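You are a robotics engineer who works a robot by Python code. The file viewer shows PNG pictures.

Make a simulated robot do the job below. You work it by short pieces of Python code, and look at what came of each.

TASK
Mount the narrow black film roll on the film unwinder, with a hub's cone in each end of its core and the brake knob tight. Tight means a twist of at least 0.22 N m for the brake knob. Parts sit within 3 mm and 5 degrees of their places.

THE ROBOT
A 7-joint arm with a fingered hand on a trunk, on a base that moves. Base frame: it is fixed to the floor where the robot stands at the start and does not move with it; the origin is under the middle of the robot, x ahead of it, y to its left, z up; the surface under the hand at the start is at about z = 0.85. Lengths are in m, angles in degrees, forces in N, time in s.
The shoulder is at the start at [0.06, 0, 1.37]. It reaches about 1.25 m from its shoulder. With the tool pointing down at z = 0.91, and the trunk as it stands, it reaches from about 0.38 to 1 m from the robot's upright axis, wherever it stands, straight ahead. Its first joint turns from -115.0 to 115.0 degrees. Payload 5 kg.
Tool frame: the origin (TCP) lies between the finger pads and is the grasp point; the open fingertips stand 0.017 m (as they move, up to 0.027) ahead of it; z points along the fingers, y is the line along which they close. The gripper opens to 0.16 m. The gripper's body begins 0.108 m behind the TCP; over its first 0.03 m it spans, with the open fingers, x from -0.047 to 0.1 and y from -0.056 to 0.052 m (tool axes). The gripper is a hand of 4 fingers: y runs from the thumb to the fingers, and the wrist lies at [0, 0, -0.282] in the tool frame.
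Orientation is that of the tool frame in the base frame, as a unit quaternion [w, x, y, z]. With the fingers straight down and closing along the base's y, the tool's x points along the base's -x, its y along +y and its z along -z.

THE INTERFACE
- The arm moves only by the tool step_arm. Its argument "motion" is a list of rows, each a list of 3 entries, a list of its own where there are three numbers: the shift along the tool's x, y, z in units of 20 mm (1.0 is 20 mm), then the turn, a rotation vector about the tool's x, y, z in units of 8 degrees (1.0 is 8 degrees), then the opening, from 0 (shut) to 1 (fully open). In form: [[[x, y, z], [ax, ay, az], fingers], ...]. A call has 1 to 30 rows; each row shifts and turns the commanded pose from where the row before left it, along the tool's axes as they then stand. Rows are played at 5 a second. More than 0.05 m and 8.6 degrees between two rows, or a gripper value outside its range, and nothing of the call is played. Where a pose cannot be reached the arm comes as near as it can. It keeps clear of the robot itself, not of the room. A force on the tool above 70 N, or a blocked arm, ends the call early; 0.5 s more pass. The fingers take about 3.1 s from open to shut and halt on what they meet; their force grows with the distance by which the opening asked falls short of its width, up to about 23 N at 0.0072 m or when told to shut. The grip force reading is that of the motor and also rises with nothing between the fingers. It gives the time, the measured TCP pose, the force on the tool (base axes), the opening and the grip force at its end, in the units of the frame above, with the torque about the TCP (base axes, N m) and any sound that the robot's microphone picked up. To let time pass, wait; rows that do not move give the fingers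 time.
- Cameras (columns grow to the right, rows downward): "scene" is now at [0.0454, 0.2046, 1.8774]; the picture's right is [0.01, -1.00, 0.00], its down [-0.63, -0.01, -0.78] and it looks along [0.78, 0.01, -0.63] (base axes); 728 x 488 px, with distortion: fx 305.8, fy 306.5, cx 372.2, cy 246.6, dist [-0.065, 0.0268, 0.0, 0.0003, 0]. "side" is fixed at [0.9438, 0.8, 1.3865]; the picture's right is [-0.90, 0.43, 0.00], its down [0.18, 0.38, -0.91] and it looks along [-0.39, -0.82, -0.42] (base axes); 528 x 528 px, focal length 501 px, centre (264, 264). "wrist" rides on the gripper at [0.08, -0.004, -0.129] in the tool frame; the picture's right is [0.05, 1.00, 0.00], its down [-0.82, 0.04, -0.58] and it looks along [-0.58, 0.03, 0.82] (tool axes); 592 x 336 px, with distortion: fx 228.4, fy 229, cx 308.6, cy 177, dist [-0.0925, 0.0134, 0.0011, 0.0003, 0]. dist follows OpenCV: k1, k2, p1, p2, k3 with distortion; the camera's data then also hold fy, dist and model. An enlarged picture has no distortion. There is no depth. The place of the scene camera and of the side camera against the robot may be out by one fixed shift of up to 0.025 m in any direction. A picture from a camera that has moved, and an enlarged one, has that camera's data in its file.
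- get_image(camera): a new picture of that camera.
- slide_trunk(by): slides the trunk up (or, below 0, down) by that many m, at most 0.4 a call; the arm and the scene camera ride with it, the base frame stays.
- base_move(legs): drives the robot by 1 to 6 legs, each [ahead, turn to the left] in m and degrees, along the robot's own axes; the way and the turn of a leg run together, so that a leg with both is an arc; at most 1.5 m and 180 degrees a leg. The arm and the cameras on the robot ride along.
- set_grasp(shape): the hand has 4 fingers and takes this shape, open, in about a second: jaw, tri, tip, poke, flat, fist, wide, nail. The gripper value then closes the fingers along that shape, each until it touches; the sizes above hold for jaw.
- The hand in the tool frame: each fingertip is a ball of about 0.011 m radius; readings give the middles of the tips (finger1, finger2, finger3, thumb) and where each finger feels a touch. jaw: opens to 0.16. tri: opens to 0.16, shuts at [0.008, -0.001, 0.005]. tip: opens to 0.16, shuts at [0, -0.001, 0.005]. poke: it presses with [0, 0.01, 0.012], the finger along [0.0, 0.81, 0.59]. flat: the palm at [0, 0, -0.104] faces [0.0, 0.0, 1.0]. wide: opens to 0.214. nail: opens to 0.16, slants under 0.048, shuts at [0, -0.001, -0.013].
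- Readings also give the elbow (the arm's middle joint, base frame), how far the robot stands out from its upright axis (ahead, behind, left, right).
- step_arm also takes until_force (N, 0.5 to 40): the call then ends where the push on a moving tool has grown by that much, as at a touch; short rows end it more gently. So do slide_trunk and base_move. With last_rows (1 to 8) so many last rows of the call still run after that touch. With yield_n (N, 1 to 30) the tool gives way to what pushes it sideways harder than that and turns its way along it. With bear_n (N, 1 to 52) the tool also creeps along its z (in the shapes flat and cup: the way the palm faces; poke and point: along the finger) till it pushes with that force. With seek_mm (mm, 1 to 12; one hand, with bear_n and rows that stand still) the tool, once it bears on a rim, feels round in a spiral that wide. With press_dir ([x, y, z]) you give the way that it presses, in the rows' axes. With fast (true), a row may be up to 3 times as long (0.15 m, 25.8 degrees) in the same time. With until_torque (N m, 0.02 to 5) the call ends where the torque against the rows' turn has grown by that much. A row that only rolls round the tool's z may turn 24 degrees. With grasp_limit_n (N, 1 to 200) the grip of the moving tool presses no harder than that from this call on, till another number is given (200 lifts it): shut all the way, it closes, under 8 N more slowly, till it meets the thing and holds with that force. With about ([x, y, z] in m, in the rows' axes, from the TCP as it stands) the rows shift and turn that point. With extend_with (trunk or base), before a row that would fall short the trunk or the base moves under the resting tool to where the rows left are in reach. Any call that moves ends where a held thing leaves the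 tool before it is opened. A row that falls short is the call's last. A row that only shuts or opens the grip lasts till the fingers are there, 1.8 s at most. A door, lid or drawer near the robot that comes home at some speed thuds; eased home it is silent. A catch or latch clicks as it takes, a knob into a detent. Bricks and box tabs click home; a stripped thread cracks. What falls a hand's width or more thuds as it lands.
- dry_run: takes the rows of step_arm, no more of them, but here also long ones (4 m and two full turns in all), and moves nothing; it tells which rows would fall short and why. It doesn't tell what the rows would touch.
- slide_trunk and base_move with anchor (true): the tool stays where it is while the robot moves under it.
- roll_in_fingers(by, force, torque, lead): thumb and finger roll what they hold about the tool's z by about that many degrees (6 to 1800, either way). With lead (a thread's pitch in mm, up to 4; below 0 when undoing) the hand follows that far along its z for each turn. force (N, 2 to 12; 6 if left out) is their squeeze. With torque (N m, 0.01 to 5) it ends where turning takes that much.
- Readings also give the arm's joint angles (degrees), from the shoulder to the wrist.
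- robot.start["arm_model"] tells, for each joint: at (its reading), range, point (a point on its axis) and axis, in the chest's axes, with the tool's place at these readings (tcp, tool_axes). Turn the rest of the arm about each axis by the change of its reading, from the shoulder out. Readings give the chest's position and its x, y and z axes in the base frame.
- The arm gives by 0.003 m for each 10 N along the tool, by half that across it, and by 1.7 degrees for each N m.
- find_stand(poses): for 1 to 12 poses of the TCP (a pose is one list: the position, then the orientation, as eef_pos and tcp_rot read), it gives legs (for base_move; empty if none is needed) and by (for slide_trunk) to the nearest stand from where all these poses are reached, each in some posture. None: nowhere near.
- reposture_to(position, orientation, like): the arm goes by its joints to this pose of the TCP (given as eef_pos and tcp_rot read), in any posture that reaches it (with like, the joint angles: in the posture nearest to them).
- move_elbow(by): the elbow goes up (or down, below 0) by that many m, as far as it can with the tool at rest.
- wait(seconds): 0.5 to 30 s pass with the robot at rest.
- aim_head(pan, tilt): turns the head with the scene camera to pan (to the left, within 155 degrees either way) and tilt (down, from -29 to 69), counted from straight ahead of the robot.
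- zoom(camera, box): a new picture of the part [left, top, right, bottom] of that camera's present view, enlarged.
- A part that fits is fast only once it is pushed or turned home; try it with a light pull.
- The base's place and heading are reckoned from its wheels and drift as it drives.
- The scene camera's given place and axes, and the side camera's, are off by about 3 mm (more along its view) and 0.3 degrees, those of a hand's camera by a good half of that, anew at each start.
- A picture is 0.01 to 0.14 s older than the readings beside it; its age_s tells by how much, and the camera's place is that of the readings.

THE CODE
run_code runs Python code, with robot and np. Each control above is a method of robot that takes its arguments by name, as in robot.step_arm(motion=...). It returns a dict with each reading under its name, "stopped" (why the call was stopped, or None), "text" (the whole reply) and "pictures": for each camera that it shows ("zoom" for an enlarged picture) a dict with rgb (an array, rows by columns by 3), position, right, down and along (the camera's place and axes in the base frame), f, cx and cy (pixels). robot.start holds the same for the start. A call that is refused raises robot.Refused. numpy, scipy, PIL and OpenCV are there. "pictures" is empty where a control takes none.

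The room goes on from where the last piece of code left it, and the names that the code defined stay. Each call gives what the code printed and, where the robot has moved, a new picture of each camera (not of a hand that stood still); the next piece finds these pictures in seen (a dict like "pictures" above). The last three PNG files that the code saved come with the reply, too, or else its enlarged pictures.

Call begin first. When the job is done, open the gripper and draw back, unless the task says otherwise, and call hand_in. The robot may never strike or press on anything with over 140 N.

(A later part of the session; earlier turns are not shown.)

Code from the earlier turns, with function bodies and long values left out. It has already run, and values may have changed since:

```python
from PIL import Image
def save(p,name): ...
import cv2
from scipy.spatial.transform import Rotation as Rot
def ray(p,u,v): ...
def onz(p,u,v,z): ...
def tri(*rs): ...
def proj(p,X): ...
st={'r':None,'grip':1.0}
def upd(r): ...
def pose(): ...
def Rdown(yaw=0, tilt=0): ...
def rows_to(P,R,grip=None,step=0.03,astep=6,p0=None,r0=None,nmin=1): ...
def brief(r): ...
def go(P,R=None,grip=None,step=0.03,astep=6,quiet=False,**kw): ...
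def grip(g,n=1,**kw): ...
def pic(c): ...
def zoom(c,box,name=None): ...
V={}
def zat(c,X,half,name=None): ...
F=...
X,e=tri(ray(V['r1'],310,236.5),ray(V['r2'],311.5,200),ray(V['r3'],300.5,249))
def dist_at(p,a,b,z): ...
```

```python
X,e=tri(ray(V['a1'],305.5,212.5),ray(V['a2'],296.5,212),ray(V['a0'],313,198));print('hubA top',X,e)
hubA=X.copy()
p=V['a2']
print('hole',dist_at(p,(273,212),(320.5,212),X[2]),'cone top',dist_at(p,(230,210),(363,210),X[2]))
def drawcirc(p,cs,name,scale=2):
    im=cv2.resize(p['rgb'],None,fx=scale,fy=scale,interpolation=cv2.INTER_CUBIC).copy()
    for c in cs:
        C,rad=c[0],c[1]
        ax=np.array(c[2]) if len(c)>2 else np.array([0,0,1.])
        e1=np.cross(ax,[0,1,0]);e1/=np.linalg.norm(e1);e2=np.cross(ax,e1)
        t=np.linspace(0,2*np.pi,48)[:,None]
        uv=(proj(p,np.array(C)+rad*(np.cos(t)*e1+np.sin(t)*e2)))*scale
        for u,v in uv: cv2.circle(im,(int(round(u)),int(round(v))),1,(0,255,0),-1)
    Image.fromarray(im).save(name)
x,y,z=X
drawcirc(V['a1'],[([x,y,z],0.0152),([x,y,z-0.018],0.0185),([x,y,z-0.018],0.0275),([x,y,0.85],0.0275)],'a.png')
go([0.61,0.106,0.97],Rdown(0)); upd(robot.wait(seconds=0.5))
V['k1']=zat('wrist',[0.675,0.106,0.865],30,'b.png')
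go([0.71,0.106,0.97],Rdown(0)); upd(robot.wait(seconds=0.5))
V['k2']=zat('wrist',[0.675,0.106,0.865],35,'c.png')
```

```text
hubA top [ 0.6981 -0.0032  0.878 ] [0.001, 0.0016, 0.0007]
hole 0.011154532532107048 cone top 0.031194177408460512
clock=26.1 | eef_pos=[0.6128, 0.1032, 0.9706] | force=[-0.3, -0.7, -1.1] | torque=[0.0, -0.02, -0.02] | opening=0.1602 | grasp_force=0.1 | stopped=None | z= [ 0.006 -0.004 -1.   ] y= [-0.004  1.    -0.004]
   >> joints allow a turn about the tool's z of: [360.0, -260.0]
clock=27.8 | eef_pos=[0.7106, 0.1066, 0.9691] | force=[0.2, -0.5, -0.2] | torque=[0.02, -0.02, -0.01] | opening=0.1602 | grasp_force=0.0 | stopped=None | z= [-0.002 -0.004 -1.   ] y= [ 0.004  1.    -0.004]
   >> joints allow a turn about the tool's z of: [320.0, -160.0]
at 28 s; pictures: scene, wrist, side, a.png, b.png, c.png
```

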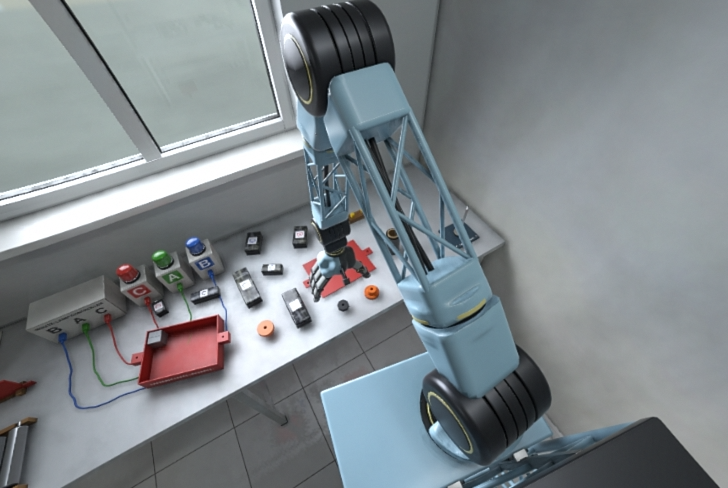

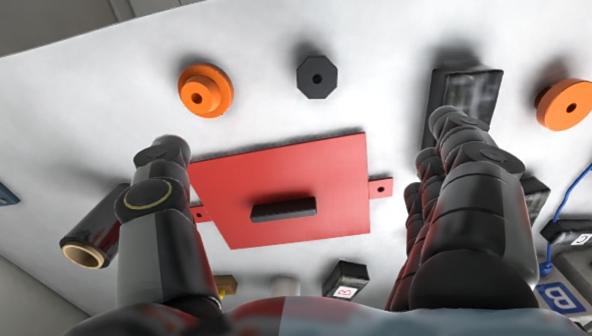

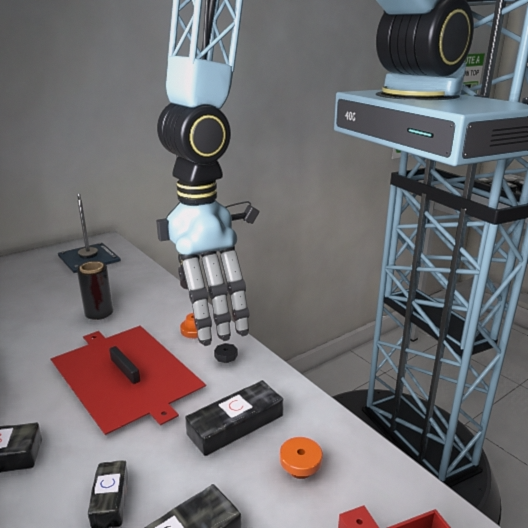

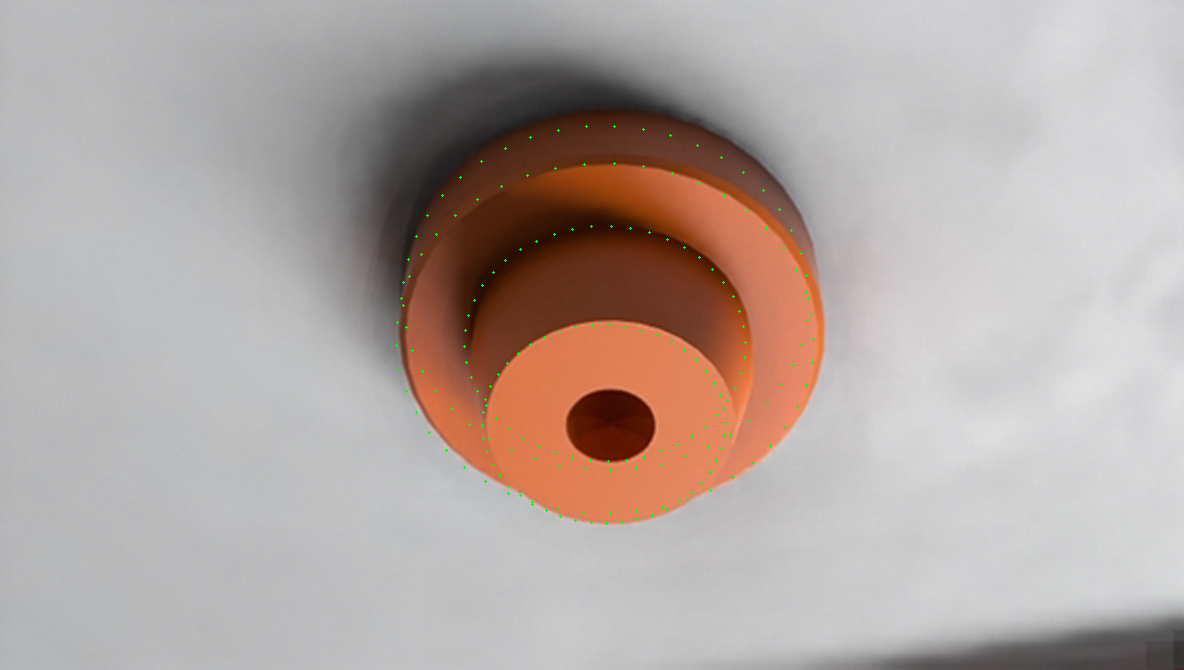

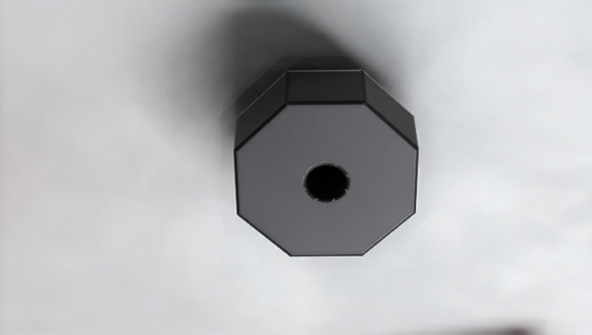

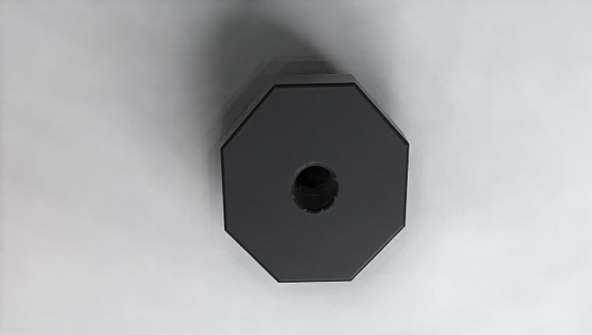

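```python
X,e=tri(ray(V['k1'],326.5,182.5),ray(V['k2'],316,188));print('knob top',X,e)
knob=X.copy()
p=V['k2']
cs=[(274,84),(356,83),(409,145),(406,227),(352,282),(278,282),(224,230),(221,149)]
C=np.array([onz(p,*c,X[2]) for c in cs]);print(C-X, C.mean(0))
print('hole',dist_at(p,(294,188),(339,188),X[2]))
go([0.61,0.37,0.99],Rdown(0)); upd(robot.wait(seconds=0.5))
V['b1']=zat('wrist',[0.678,0.375,0.87],35,'a.png')
go([0.71,0.37,0.98],Rdown(0)); upd(robot.wait(seconds=0.5))
V['b2']=zat('wrist',[0.678,0.375,0.87],42,'b.png')
save(V['k0'],'c.png')
```

```text
knob top [0.6775 0.1117 0.8664] [0.0011, 0.0011]
[[-0.0192 -0.011   0.    ]
 [-0.0202  0.0056  0.    ]
 [-0.0093  0.0177  0.    ]
 [ 0.007   0.0191  0.    ]
 [ 0.0194  0.0084  0.    ]
 [ 0.0202 -0.0082  0.    ]
 [ 0.0096 -0.0206  0.    ]
 [-0.0066 -0.0215  0.    ]] [0.6776 0.1104 0.8664]
hole 0.009614855999137473
clock=30.7 | eef_pos=[0.6096, 0.3706, 0.9914] | force=[0.9, 0.6, 0.8] | torque=[0.03, -0.02, 0.01] | opening=0.1602 | grasp_force=0.2 | stopped=None | z= [ 0.006  0.    -1.   ] y= [-0.004  1.    -0.   ]
   >> joints allow a turn about the tool's z of: [280.0, -180.0]
clock=32.4 | eef_pos=[0.7085, 0.3701, 0.9801] | force=[-0.2, 0.6, -0.1] | torque=[0.0, -0.02, 0.0] | opening=0.1602 | grasp_force=0.0 | stopped=None | z= [-0.002 -0.    -1.   ] y= [-0.002  1.     0.   ]
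   >> joints allow a turn about the tool's z of: [280.0, -170.0]
at 33 s; pictures: scene, wrist, side, a.png, b.png, c.png
```

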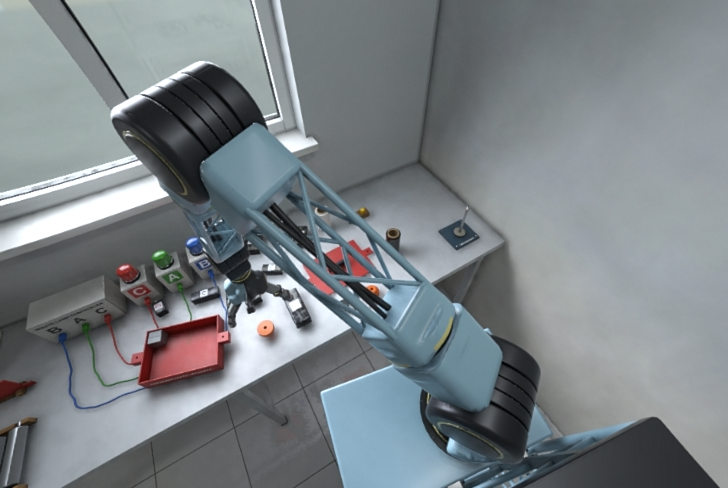

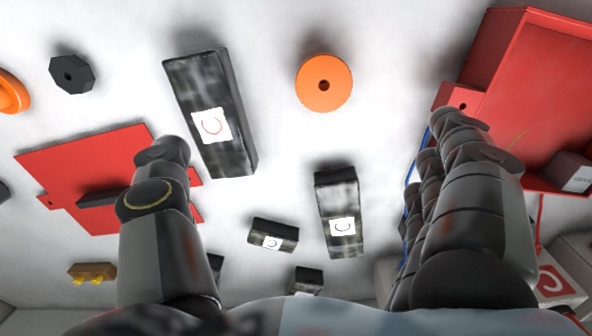

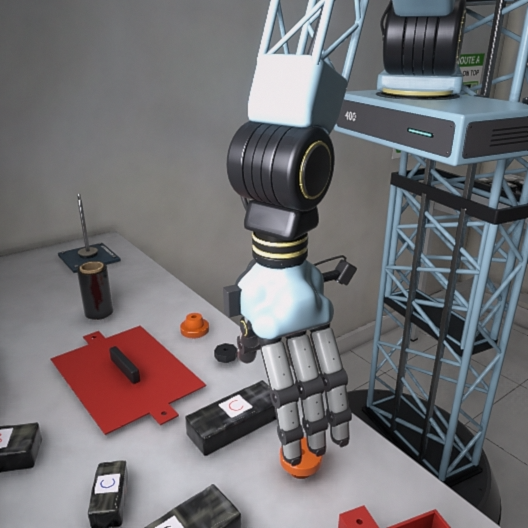

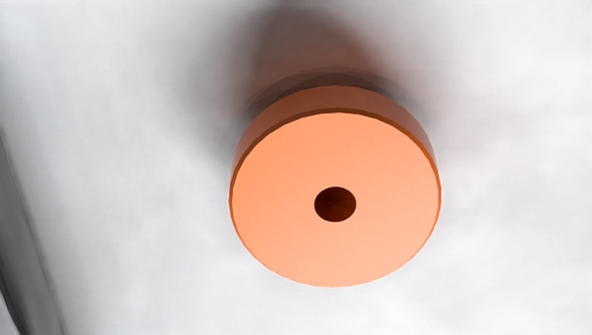

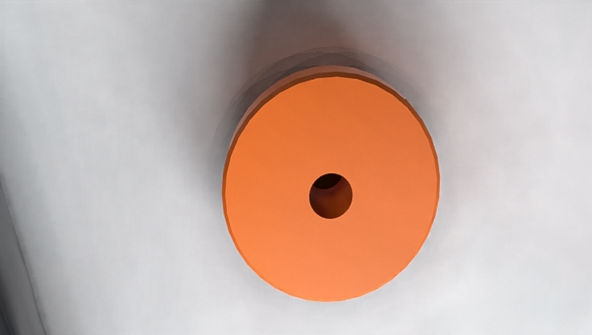

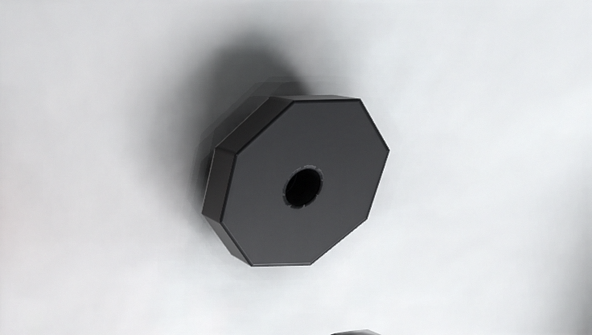

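```python
X,e=tri(ray(V['b1'],335.5,204.5),ray(V['b2'],331,196));print('hubB top',X,e)
hubB=X.copy()
p=V['b2']
print('hole',dist_at(p,(309,196),(353,196),X[2]),'D',dist_at(p,(222,190),(440,180),X[2]))
X,e=tri(ray(V['k1'],326.5,182.5),ray(V['k2'],316,188),ray(V['k0'],303,187));print('knob top',X,e)
go([0.70,0.2,1.05],Rdown(0))
r=upd(robot.set_grasp(shape='tri'));print(r['text'])
r=grip(0.35); print(r['fingertips'])
r=grip(0.35); print(r['fingertips'])
save(pic('wrist'),'a.png'); zat('side',[0.70,0.2,1.08],70,'b.png')
```

```text
hubB top [0.6796 0.3846 0.8843] [0.0007, 0.0007]
hole 0.011046991559005853 D 0.05430200377108247
knob top [0.6781 0.1119 0.8663] [0.0009, 0.0015, 0.0012]
clock=34.7 | eef_pos=[0.7003, 0.199, 1.0502] | force=[-0.4, 0.2, 0.2] | torque=[-0.02, 0.01, 0.01] | opening=0.1602 | grasp_force=0.2 | stopped=None | z= [-0.008  0.004 -1.   ] y= [0.006 1.    0.004]
   >> joints allow a turn about the tool's z of: [300.0, -160.0]
clock: 35.6
eef_pos: [0.7006, 0.1991, 1.0501]
tcp_rot: [-0.004, 0.003, 1.0, 0.001]
force: [-0.1, -0.8, 0.1]
torque: [-0.02, 0.01, -0.03]
opening: 0.1602
grasp_force: 0.0
shape: tri
fingertips: [[0.0301, 0.0899, 0.0063], [0.0003, 0.0904, 0.0062], [-0.0296, 0.1229, -0.0132], [0.0004, -0.0932, 0.0043]]
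joint angles: [-26.1, 36.1, -4.7, 123.5, 8.0, 21.1, -75.0]
elbow: [0.5064, 0.1425, 1.7478]
trunk travel left (down, up): [-0.725, 0.265]
robot x, y, heading: [0.1545, -0.0011, -0.0]
stands out: [0.613, 0.31, 0.35, 0.35]
chest position: [0.1503, -0.0001, 1.3694]
chest axes: [[1.0, -0.0032, -0.0001], [0.0032, 1.0, -0.0002], [0.0001, 0.0002, 1.0]]
head pan, tilt: [-20.0, 51.9]
clock=38.5 | eef_pos=[0.7006, 0.1991, 1.0501] | force=[-0.1, 0.1, 0.3] | torque=[-0.02, 0.0, -0.01] | opening=0.0563 | grasp_force=0.0 | stopped=None | z= [-0.008  0.002 -1.   ] y= [0.006 1.    0.002]
   >> mean force: [-0.12, 0.07, -0.06]
   >> joints allow a turn about the tool's z of: [300.0, -160.0]
[[0.0298, 0.0376, 0.0059], [0.0, 0.0383, 0.0068], [-0.0301, 0.1198, -0.0103], [-0.0005, -0.0407, 0.0042]]
clock=39.2 | eef_pos=[0.7006, 0.1991, 1.0501] | force=[0.1, 0.3, -0.1] | torque=[0.0, -0.03, 0.03] | opening=0.0563 | grasp_force=0.0 | stopped=None | z= [-0.008  0.002 -1.   ] y= [0.006 1.    0.002]
   >> mean force: [0.12, 0.17, -0.14]
   >> joints allow a turn about the tool's z of: [300.0, -160.0]
[[0.0298, 0.0376, 0.0059], [0.0, 0.0383, 0.0068], [-0.0301, 0.1168, -0.0086], [-0.0005, -0.0407, 0.0042]]
at 39 s; pictures: scene, wrist, side, a.png, b.png
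```

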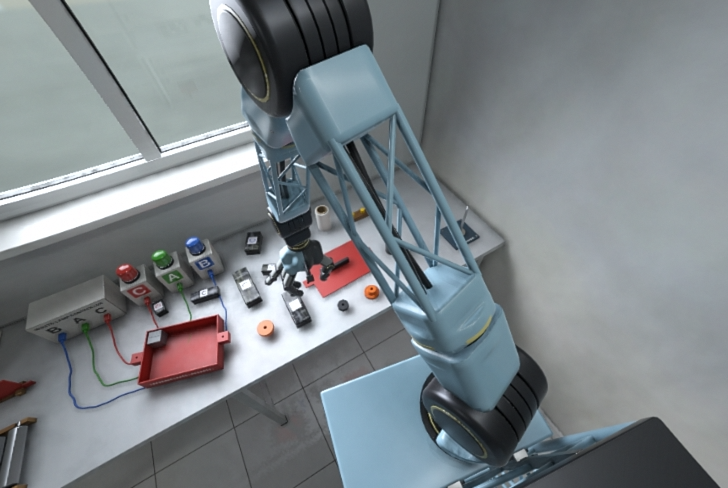

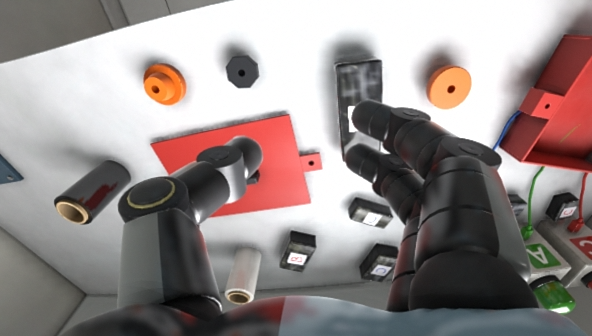

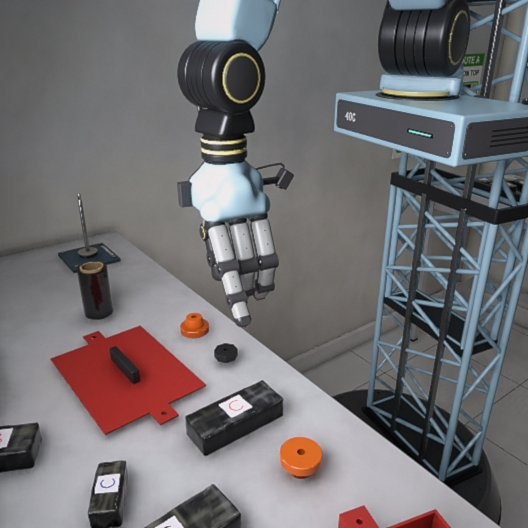

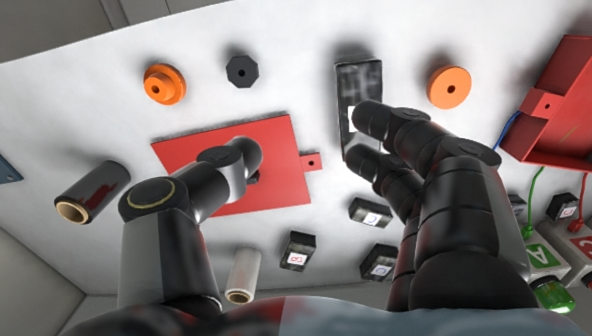

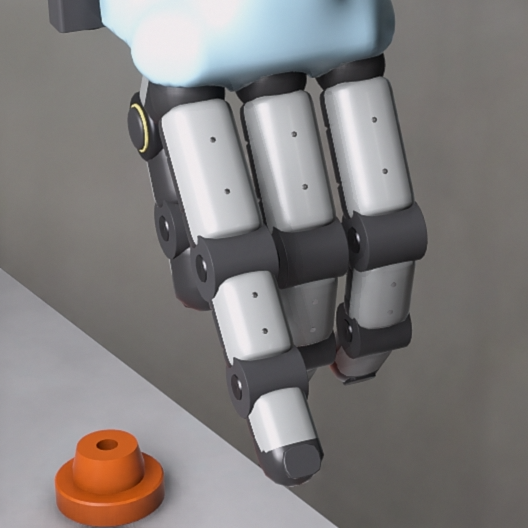

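```python
from scipy.optimize import least_squares
F['roll']={'r1':(310,236.5),'r2':(311.5,200),'r3':(300.5,249)}
F['hubA']={'a1':(305.5,212.5),'a2':(296.5,212),'a0':(313,198)}
F['knob']={'k1':(326.5,182.5),'k2':(316,188),'k0':(303,187)}
F['hubB']={'b1':(335.5,204.5),'b2':(331,196)}
V['sideA']=zoom('side',[150,280,260,390],'a.png')
V['sideS']=zoom('side',[40,185,150,295],'b.png')
V['sideB']=zoom('side',[250,405,360,515],'c.png')
```

```text
at 39 s; pictures: a.png, b.png, c.png
```

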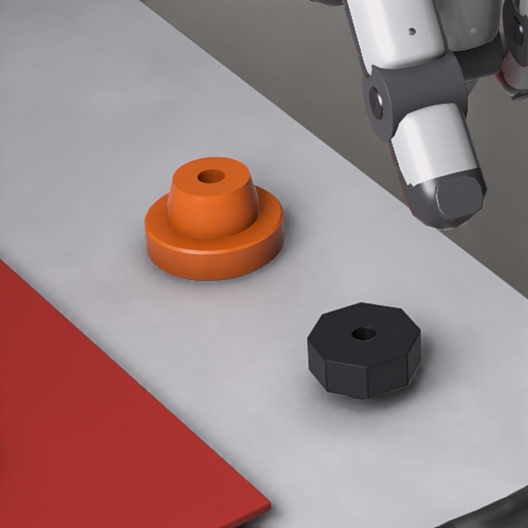

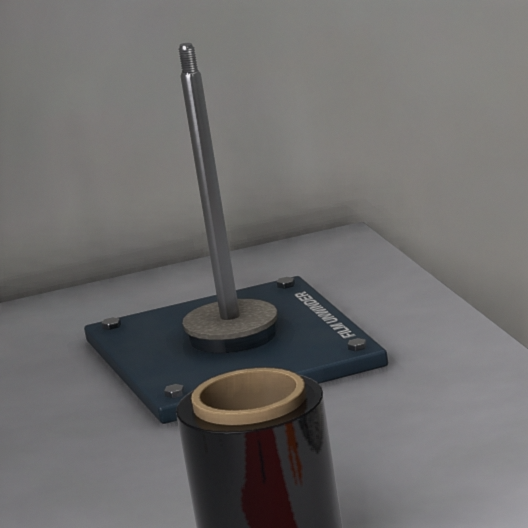

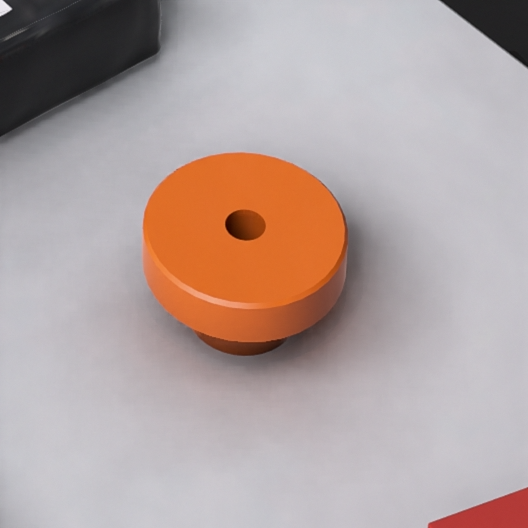

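```python
F['tip']['sideS']=(186,45);F['pad']['sideS']=(229.5,317);F['bolt1']['sideS']=(174,388);F['bolt2']['sideS']=(111,320)
F['roll']['sideS']=(248,393);F['hubA']['sideA']=(211,176);F['knob']['sideA']=(363.5,333.5);F['hubB']['sideB']=(245.5,225)
def corr(p,par):
    q=dict(p); M=np.stack([p['right'],p['down'],p['along']],1)
    M2=M@Rot.from_rotvec(par[:3]).as_matrix()
    q['right'],q['down'],q['along']=M2.T; q['position']=np.array(p['position'])+M@par[3:6]
    return q
names=list(F)
def res(x,show=False):
    out=[]
    for i,k in enumerate(names):
        X=x[12+3*i:15+3*i]
        for s,uv in F[k].items():
            q=corr(V[s],x[6:12] if s.startswith('side') else x[:6])
            o,d=ray(q,*uv); e=np.cross(X-o,d); out+=list(e/0.0005)
            if show: print('  ',k,s,((o+d*((X-o)@d))-X)*1000)
    out+=list(x[:3]/np.radians(0.2))+list(x[3:6]/0.002)+list(x[6:9]/np.radians(0.3))+list(x[9:12]/0.015)
    return np.array(out)
x0=np.concatenate([np.zeros(12)]+[tri(*[ray(V[s],*uv) for s,uv in F[k].items()])[0] for k in names])
sol=least_squares(res,x0);x=sol.x;res(x,True)
print(np.degrees(x[:3]),x[3:6],np.degrees(x[6:9]),x[9:12])
PT={k:x[12+3*i:15+3*i] for i,k in enumerate(names)};print(PT)
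cw,cs_=x[:6].copy(),x[6:12].copy()
```

```text
tip s1 [-0.1614  0.1282 -0.1317]
   tip s2 [ 1.0572 -0.5518  0.2775]
   tip s3 [-1.4143  0.0384 -0.8071]
   tip s4 [0.5458 0.3433 0.7985]
   tip sideS [-0.0273  0.0419 -0.1372]
   pad s1 [-0.3221 -0.3297 -0.1448]
   pad s2 [ 0.6426 -0.5181  0.1032]
   pad s3 [-1.6718  0.2799 -0.6274]
   pad s4 [0.4954 0.7767 0.3271]
   pad sideS [ 0.856  -0.2087  0.3419]
   bolt1 s1 [-0.1866 -0.293  -0.1402]
   bolt1 s2 [ 1.125  -0.3124  0.2269]
   bolt1 s3 [-1.3109  0.0989 -0.565 ]
   bolt1 s4 [0.4022 0.5285 0.4243]
   bolt1 sideS [-0.0297 -0.022   0.0539]
   bolt2 s1 [-0.1221  0.1491 -0.0962]
   bolt2 s2 [ 0.9039 -0.6683  0.3634]
   bolt2 s4 [ 0.0118  0.4081 -0.0578]
   bolt2 sideS [-0.7935  0.1111 -0.2093]
   roll r1 [-0.445   0.288  -0.3355]
   roll r2 [-0.2322 -0.442  -0.0702]
   roll r3 [0.546  0.0104 0.7526]
   roll sideS [ 0.1312  0.1437 -0.3469]
   hubA a1 [-0.3324  0.9983 -0.2173]
   hubA a2 [ 0.81   -1.0838  0.1668]
   hubA a0 [-0.2483  0.0781 -0.0457]
   hubA sideA [-0.2293  0.0073  0.0962]
   knob k1 [-0.8927  1.1533 -0.5055]
   knob k2 [-0.5764 -0.8228 -0.1541]
   knob k0 [1.3678 0.0472 0.1993]
   knob sideA [ 0.1013 -0.3777  0.4602]
   hubB b1 [0.6741 0.4409 0.4685]
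   hubB b2 [-0.6751 -0.7425 -0.2156]
   hubB sideB [ 0.001   0.3016 -0.2529]
[-0.2547 -0.1599  0.0325] [-0.0011 -0.      0.0005] [-0.3775 -0.0984  0.2954] [0.0088 0.0042 0.0035]
{'tip': array([ 0.8333, -0.4495,  1.0191]), 'pad': array([ 0.8336, -0.4499,  0.8683]), 'bolt1': array([ 0.8715, -0.3889,  0.8606]), 'bolt2': array([ 0.8918, -0.4935,  0.8612]), 'roll': array([ 0.8562, -0.1513,  0.9567]), 'hubA': array([ 0.6991, -0.005 ,  0.879 ]), 'knob': array([0.6791, 0.1098, 0.8682]), 'hubB': array([0.6824, 0.3834, 0.8809])}
at 39 s; pictures: none, as the robot has not moved
```

```python
CP=np.array([0,-0.001,0.005])
def goc(C,R=None,off=CP,fine=1,**kw):
    if R is None: R=st['R']
    st['R']=R
    q=kw.pop('quiet',False)
    r=go(np.array(C)-R.apply(off),R,quiet=True,**kw)
    for i in range(fine):
        if r['stopped']: break
        p,Rm=pose()
        if np.linalg.norm(p+Rm.apply(off)-C)<0.0004: break
        r=go(np.array(C)-R.apply(off),R,quiet=True,**kw)
    if not q:
        brief(r); p,Rm=pose(); print('   centre',p+Rm.apply(off))
    return r
RA=Rdown(-30,-32); print(RA.apply([0,0,1]),RA.apply([1,0,0]))
r=upd(robot.set_grasp(shape='tip')); st['grip']=1.0
rows=rows_to([0.699,-0.005,0.96],RA); p0=np.array([0.699,-0.005,0.96])
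rows+=rows_to([0.699,-0.005,0.878],RA,p0=p0,r0=RA,step=0.1)
rows+=rows_to([0.699,-0.005,1.08],RA,p0=np.array([0.699,-0.005,0.878]),r0=RA,step=0.1)
rows+=rows_to([0.833,-0.45,1.08],RA,p0=np.array([0.699,-0.005,1.08]),r0=RA,step=0.1)
rows+=rows_to([0.833,-0.45,0.89],RA,p0=np.array([0.833,-0.45,1.08]),r0=RA,step=0.1)
print(len(rows),robot.dry_run(motion=rows)['text'])
```

```text
[ 0.4589 -0.265  -0.848 ] [-0.7344  0.424  -0.5299]
19 every row is in reach
fingertips at the last pose, as now bent (base frame): [[0.866, -0.329, 0.887], [0.881, -0.376, 0.886], [0.911, -0.354, 0.919], [0.792, -0.529, 0.887]]
at 40 s; pictures: scene, wrist, side
```

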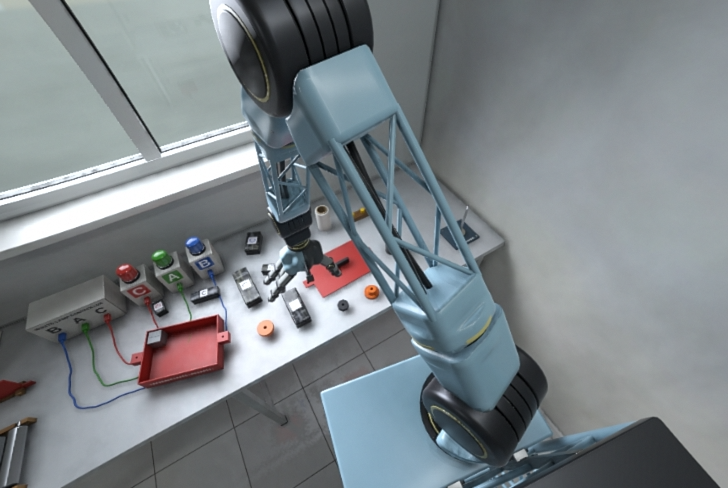

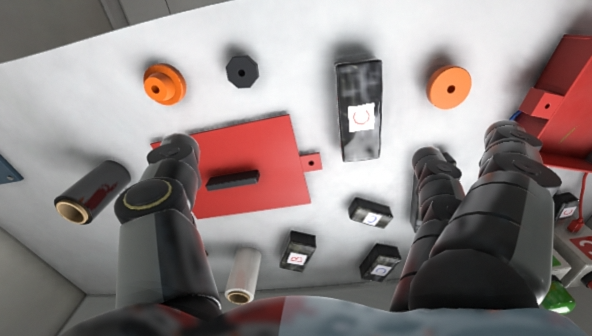

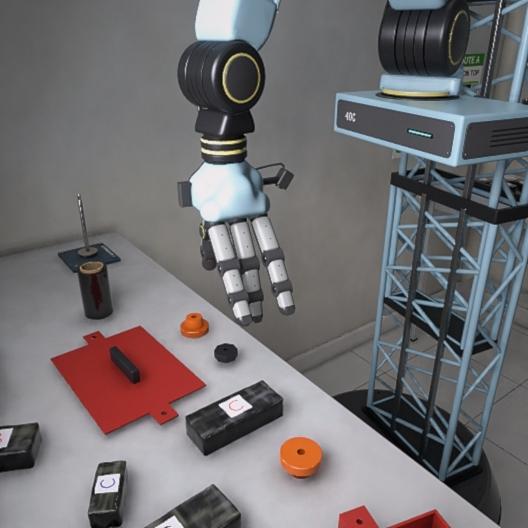

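```python
RA=Rdown(-38,-32)
goc([0.699,-0.005,0.97],RA,grip=0.35)
r=grip(0.33,n=3); print(r['fingertips'])
goc([0.699,-0.005,0.91],RA)
print(st['r']['fingertips'],st['r']['joint angles'])
V['t']=zat('wrist',[0.699,-0.005,0.89],70,'a.png')
zat('side',[0.699,0.02,0.9],60,'b.png')
```

```text
clock=43.7 | eef_pos=[0.6972, -0.0015, 0.9737] | force=[-0.1, -0.4, -0.2] | torque=[0.03, -0.02, 0.0] | opening=0.0561 | grasp_force=0.0 | stopped=None | z= [ 0.4195 -0.332  -0.8448] y= [ 0.6182  0.786  -0.0019]
   >> joints allow a turn about the tool's z of: [320.0, -230.0]
   centre [ 0.6987 -0.0039  0.9695]
clock=44.8 | eef_pos=[0.6974, -0.0013, 0.9737] | force=[0.0, -0.3, -0.4] | torque=[-0.01, 0.01, 0.0] | opening=0.0518 | grasp_force=0.1 | stopped=None | z= [ 0.4195 -0.332  -0.8448] y= [ 0.6182  0.786  -0.0019]
   >> mean force: [0.07, 0.19, -0.1]
   >> joints allow a turn about the tool's z of: [320.0, -230.0]
[[0.0295, 0.125, -0.0146], [0.0003, 0.0359, 0.0059], [-0.0302, 0.122, -0.012], [0.0001, -0.0389, 0.0047]]
clock=47.1 | eef_pos=[0.6967, -0.0027, 0.9146] | force=[-0.5, -0.2, -0.7] | torque=[-0.02, 0.01, 0.02] | opening=0.0521 | grasp_force=0.0 | stopped=None | z= [ 0.423  -0.3239 -0.8463] y= [0.6132 0.7899 0.0041]
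   >> joints allow a turn about the tool's z of: [310.0, -220.0]
   centre [ 0.6982 -0.0051  0.9104]
[[0.0295, 0.125, -0.0146], [0.0003, 0.0359, 0.0059], [-0.0302, 0.122, -0.012], [0.0001, -0.0389, 0.0047]] [-31.6, 58.6, -17.4, 136.7, 24.9, -32.8, -51.1]
at 47 s; pictures: scene, wrist, side, a.png, b.png
```

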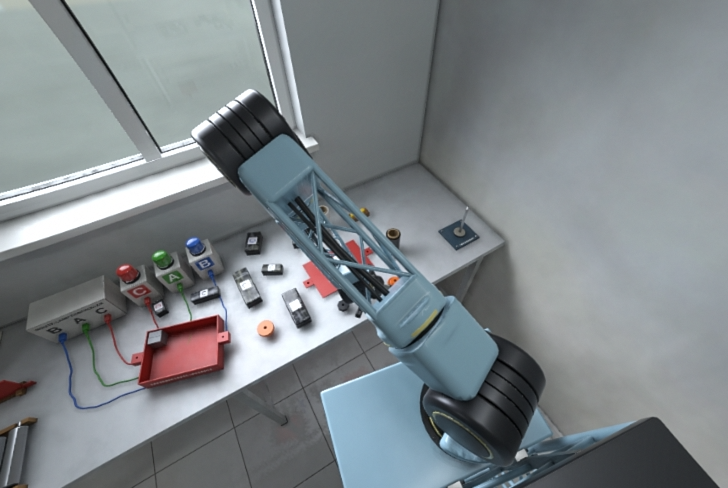

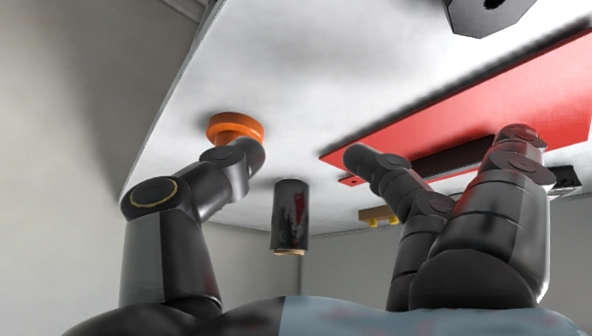

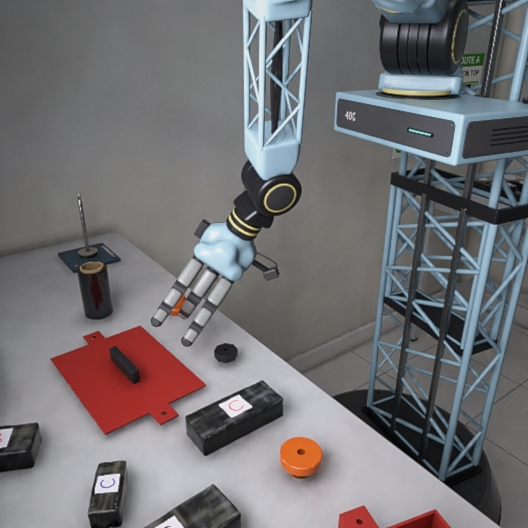

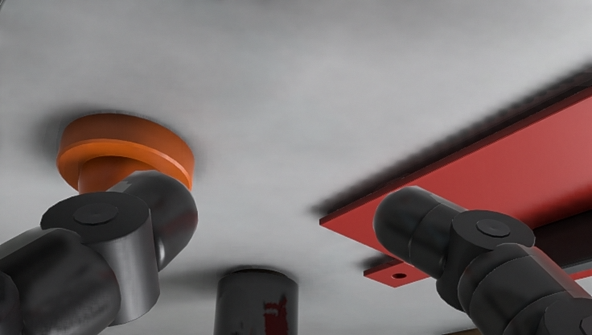

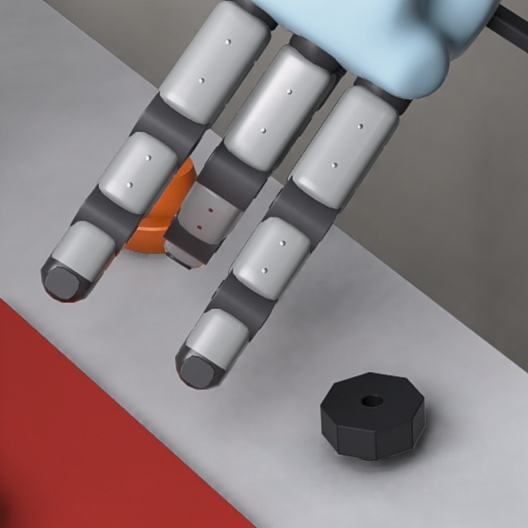

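```python
print(onz(corr(V['t'],cw),125,113,0.848))
goc([0.68,-0.005,1.0],RA,fine=0)
upd(robot.wait(seconds=1))
V['a3']=zat('wrist',[0.70,-0.09,0.865],30,'a.png')
V['sideA2']=zoom('side',[130,260,260,390],'b.png')
```

```text
[ 0.6807 -0.0775  0.848 ]
clock=48.4 | eef_pos=[0.6794, -0.0032, 1.0056] | force=[0.9, -0.5, 0.5] | torque=[0.05, -0.01, -0.01] | opening=0.0522 | grasp_force=0.0 | stopped=None | z= [ 0.4157 -0.3282 -0.8483] y= [ 0.6163  0.7875 -0.0027]
   >> joints allow a turn about the tool's z of: [320.0, -230.0]
   centre [ 0.6809 -0.0056  1.0014]
at 49 s; pictures: scene, wrist, side, a.png, b.png
```

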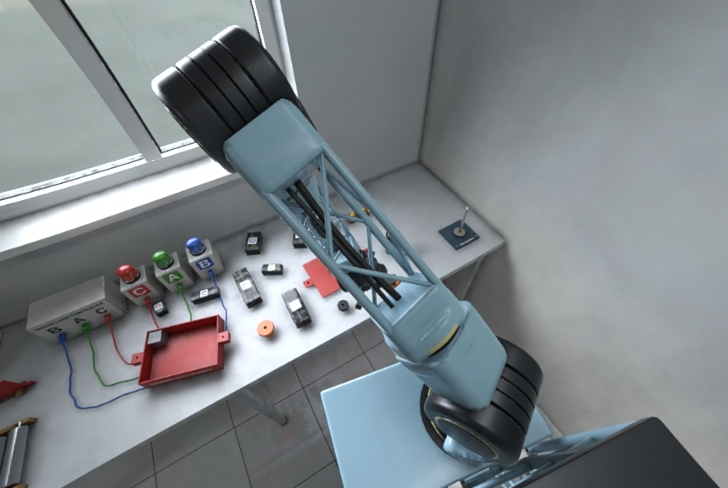

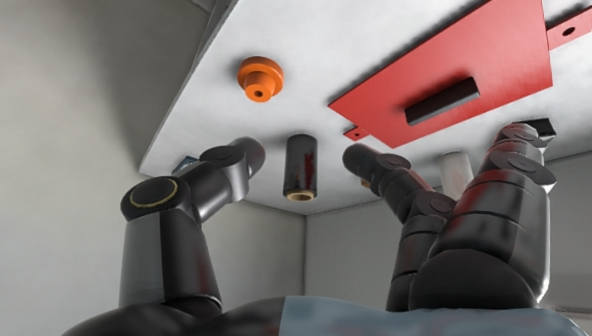

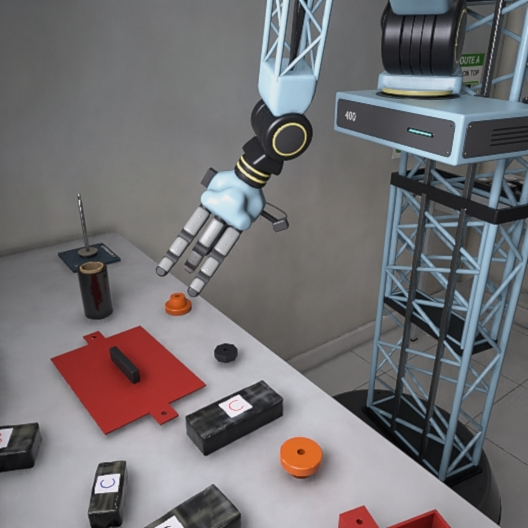

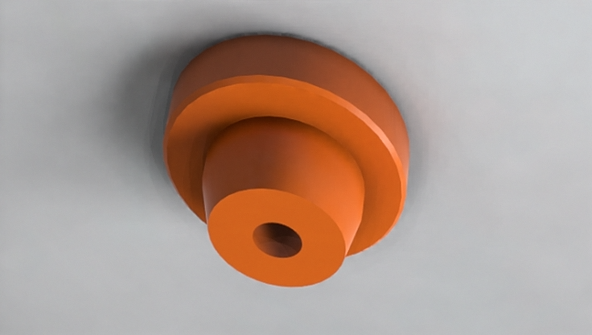

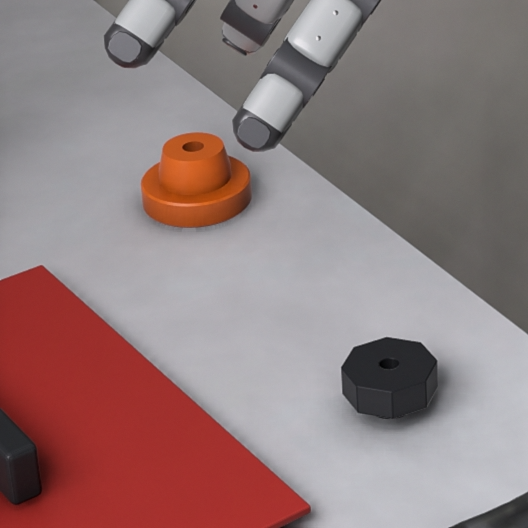

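```python
X,e=tri(ray(corr(V['a3'],cw),277.5,240),ray(corr(V['sideA2'],cs_),193,146.5));print(X,e)
print(onz(corr(V['a3'],cw),277.5,240,0.880),onz(corr(V['sideA2'],cs_),193,146.5,0.880),'knob',onz(corr(V['sideA2'],cs_),389,364,0.8682))
hA=X.copy()
goc([hA[0],hA[1],0.97],RA,fine=0,step=0.02)
goc([hA[0],hA[1],0.905],RA,step=0.015)
V['t']=zat('wrist',[hA[0],hA[1],0.89],50,'a.png')
zat('side',[hA[0],hA[1],0.89],45,'b.png')
```

```text
[ 0.7026 -0.1013  0.8779] [0.0003, 0.0003]
[ 0.7014 -0.0997  0.88  ] [ 0.7036 -0.097   0.88  ] knob [0.679  0.1093 0.8682]
clock=51.0 | eef_pos=[0.7008, -0.099, 0.9718] | force=[-0.6, 0.2, -0.6] | torque=[-0.01, -0.01, -0.01] | opening=0.0522 | grasp_force=0.0 | stopped=None | z= [ 0.4125 -0.3272 -0.8502] y= [ 0.6165  0.7873 -0.0039]
   >> joints allow a turn about the tool's z of: [330.0, -210.0]
   centre [ 0.7022 -0.1014  0.9676]
clock=52.9 | eef_pos=[0.6998, -0.097, 0.9092] | force=[1.5, 0.7, -0.6] | torque=[0.0, 0.03, 0.02] | opening=0.0522 | grasp_force=0.1 | stopped=None | z= [ 0.4212 -0.3271 -0.8459] y= [0.6184 0.7859 0.0041]
   >> joints allow a turn about the tool's z of: [330.0, -180.0]
   centre [ 0.7013 -0.0994  0.905 ]
at 53 s; pictures: scene, wrist, side, a.png, b.png
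```

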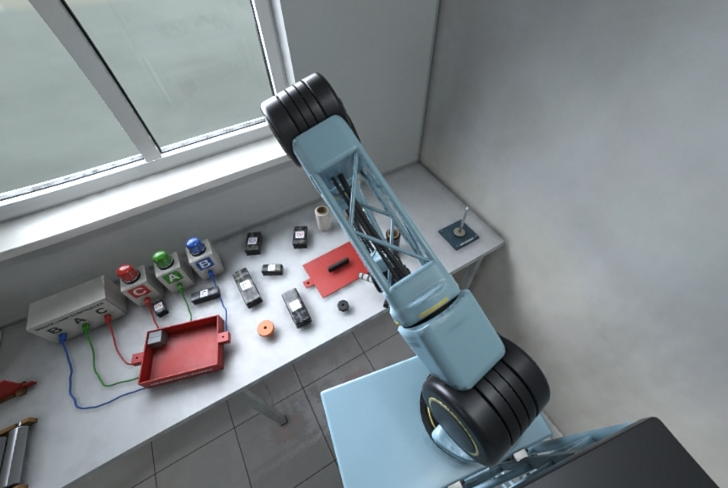

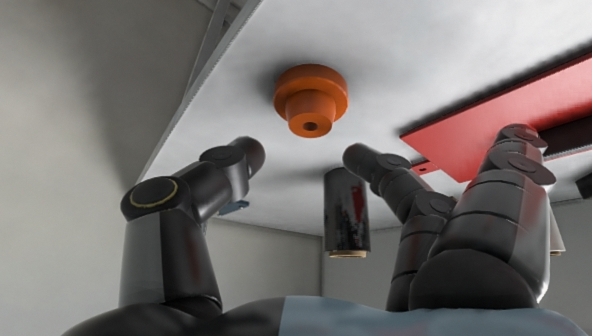

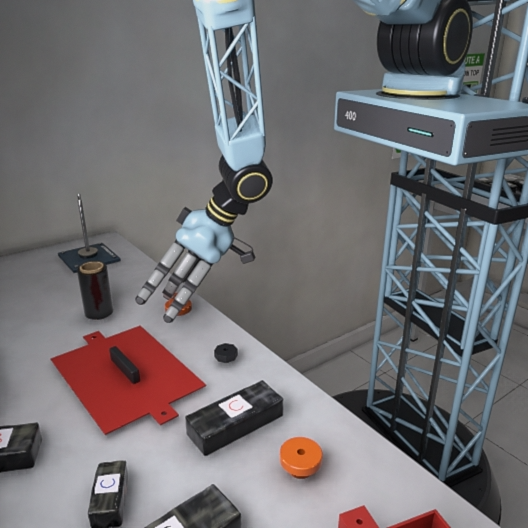

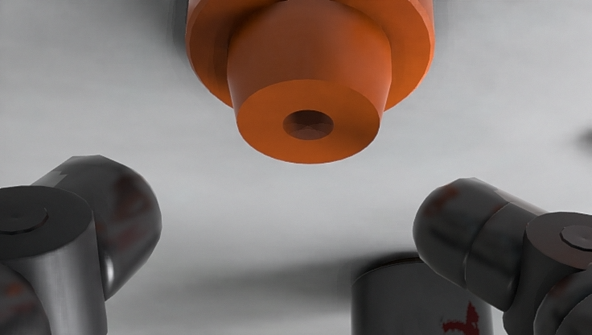

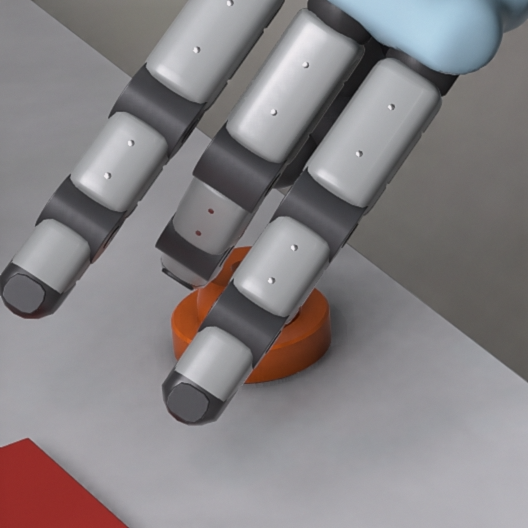

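```python
t=corr(V['t'],cw)
X,e=tri(ray(corr(V['a3'],cw),277.5,240),ray(corr(V['sideA2'],cs_),193,146.5),ray(t,308.5,124.5));print(X,e)
for z in (0.878,0.880): print(onz(t,308.5,124.5,z),dist_at(t,(237,119),(380,122),z))
p,R=pose()
ft=np.array(st['r']['fingertips']); 
for i in (1,3): print(proj(t,p+R.apply(ft[i])),proj(V['t'],p+R.apply(ft[i])), 0.011*t['f']/((p+R.apply(ft[i])-t['position'])@t['along']))
```

```text
[ 0.7028 -0.1006  0.8786] [0.0005, 0.0005, 0.0006]
[ 0.7042 -0.1014  0.878 ] 0.031759138681989936
[ 0.7019 -0.0997  0.88  ] 0.031111666152667812
[[486.7292 228.6677]] [[478.8372 232.1513]] 52.8997986217039
[[119.6012 216.5939]] [[112.918  219.8282]] 53.918503891448694
at 53 s; pictures: none, as the robot has not moved
```

```python
V['a4']=V['t']
F['hubA2']={'a3':(277.5,240),'sideA2':(193,146.5),'a4':(308.5,124.5)}
p,R=pose(); FM=[(V['a4'],p+R.apply([0,-0.0013,0.0052]),(287.5,224))]
def fit():
    global cw,cs_,PT,names
    names=list(F)
    def res2(x):
        out=list(res(x))
        for v,X,uv in FM:
            o,d=ray(corr(v,x[:6]),*uv); out+=list(np.cross(X-o,d)/0.0004)
        return np.array(out)
    x0=np.concatenate([np.zeros(12)]+[tri(*[ray(V[s],*uv) for s,uv in F[k].items()])[0] for k in names])
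    x=least_squares(res2,x0).x
    print(np.degrees(x[:3]),x[3:6],np.degrees(x[6:9]),x[9:12],'rms',np.sqrt(np.mean(res2(x)**2)),res2(x)[-3:])
    PT={k:x[12+3*i:15+3*i] for i,k in enumerate(names)};print(PT)
    cw,cs_=x[:6].copy(),x[6:12].copy()
fit()
t=corr(V['t'],cw); print(onz(t,308.5,124.5,0.8795))
```

```text
[-0.2648 -0.1256  0.0343] [ 0.0021  0.     -0.0014] [-0.3695 -0.0944  0.2688] [0.0112 0.0037 0.0008] rms 1.0221819097711122 [-0.0735  0.1874 -0.3328]
{'tip': array([ 0.8322, -0.4463,  1.0207]), 'pad': array([ 0.8324, -0.4466,  0.87  ]), 'bolt1': array([ 0.8703, -0.3856,  0.8622]), 'bolt2': array([ 0.8907, -0.4902,  0.8628]), 'roll': array([ 0.855 , -0.148 ,  0.9584]), 'hubA': array([ 0.6978, -0.0018,  0.8807]), 'knob': array([0.6778, 0.113 , 0.8699]), 'hubB': array([0.6812, 0.3866, 0.8827]), 'hubA2': array([ 0.702 , -0.0958,  0.8809])}
[ 0.7039 -0.0971  0.8795]
at 53 s; pictures: none, as the robot has not moved
```

```python
hA=np.array([0.7025,-0.0962,0.881])
goc([hA[0],hA[1],0.895],RA,step=0.01,quiet=True)
goc([hA[0],hA[1],0.876],RA,step=0.005,until_force=4)
V['t']=zat('wrist',[hA[0],hA[1],0.872],50,'a.png')
zat('side',[hA[0],hA[1],0.88],45,'b.png')
```

```text
clock=56.1 | eef_pos=[0.7009, -0.0933, 0.8806] | force=[0.7, 0.0, -0.1] | torque=[0.01, 0.0, -0.02] | opening=0.0522 | grasp_force=0.1 | stopped=None | z= [ 0.4136 -0.328  -0.8493] y= [ 0.6178  0.7863 -0.0028]
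   >> joints allow a turn about the tool's z of: [310.0, -170.0]
   centre [ 0.7024 -0.0957  0.8764]
at 56 s; pictures: scene, wrist, side, a.png, b.png
```

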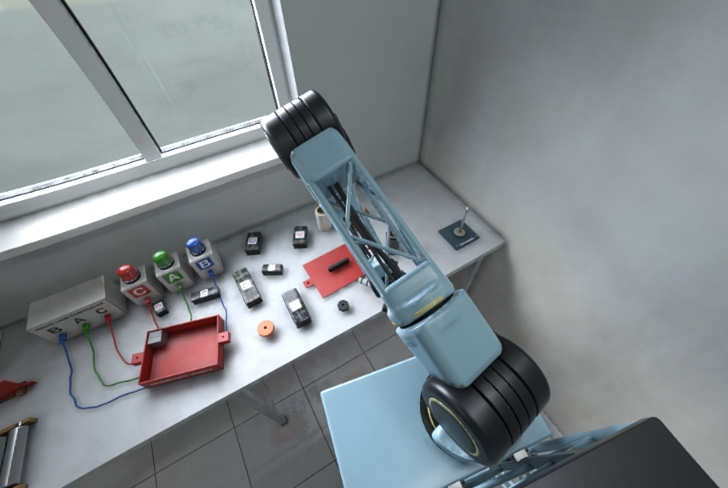

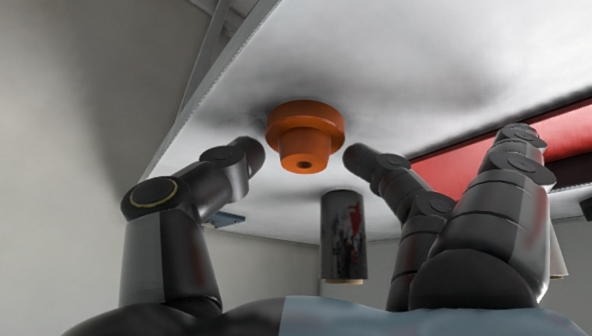

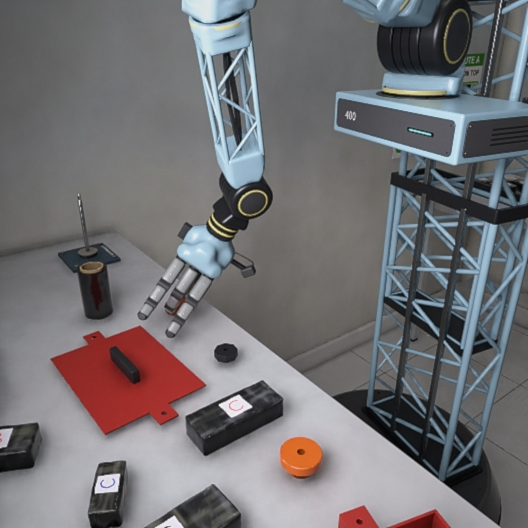

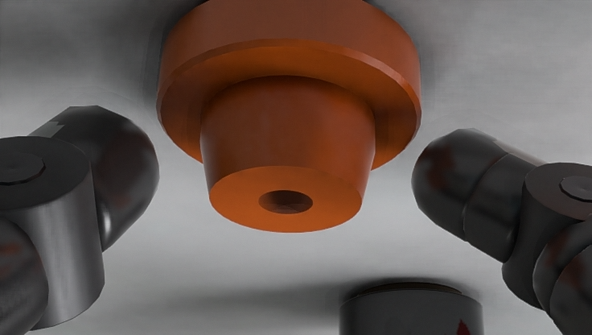

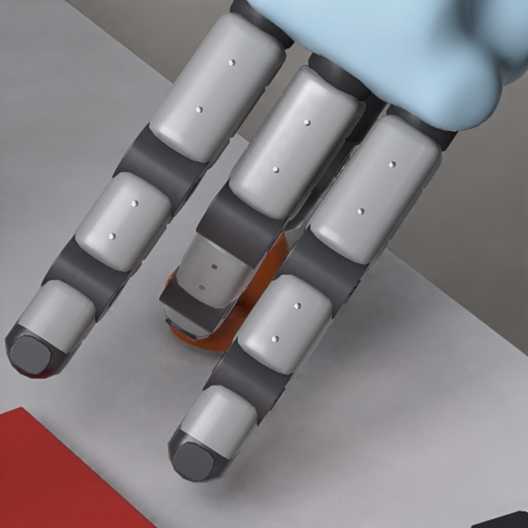

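```python
r=grip(0.0,n=4,grasp_limit_n=15); print(r['fingertips'])
V['g0']=zat('wrist',[hA[0],hA[1],0.872],50,'a.png')
goc([hA[0],hA[1],0.92],RA,step=0.008,fine=0)
print(st['r']['fingertips'])
p,R=pose()
V['g1']=zat('wrist',p+R.apply(CP)-[0,0,0.004],50,'b.png')
```

```text
clock=58.4 | eef_pos=[0.701, -0.093, 0.8807] | force=[-0.1, -0.4, 2.7] | torque=[0.09, -0.07, 0.02] | opening=0.0321 | grasp_force=15.7 | stopped=None | z= [ 0.4171 -0.3246 -0.8489] y= [0.6155 0.7882 0.001 ]
   >> mean force: [0.02, 0.0, 1.59]
   >> touch: [-, [0.0064, 0.0261, 0.0191], -, [0.0027, -0.0203, 0.0064]]
   >> joints allow a turn about the tool's z of: [310.0, -170.0]
[[0.0301, 0.0995, 0.0035], [-0.0002, 0.0269, 0.007], [-0.0304, 0.1037, 0.0], [0.0002, -0.0278, 0.0042]]
clock=60.3 | eef_pos=[0.7002, -0.095, 0.9229] | force=[0.6, 0.1, 0.2] | torque=[0.04, 0.01, 0.0] | opening=0.0318 | grasp_force=14.7 | stopped=None | z= [ 0.4214 -0.3282 -0.8454] y= [0.6159 0.7878 0.0012]
   >> touch: [-, [0.0065, 0.0261, 0.0192], -, [0.0036, -0.0196, 0.0067]]
   >> joints allow a turn about the tool's z of: [330.0, -190.0]
   centre [ 0.7017 -0.0974  0.9187]
[[0.0299, 0.095, 0.0051], [-0.0002, 0.0269, 0.007], [-0.03, 0.0968, 0.0039], [0.0005, -0.0286, 0.0029]]
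at 60 s; pictures: scene, wrist, side, a.png, b.png
```

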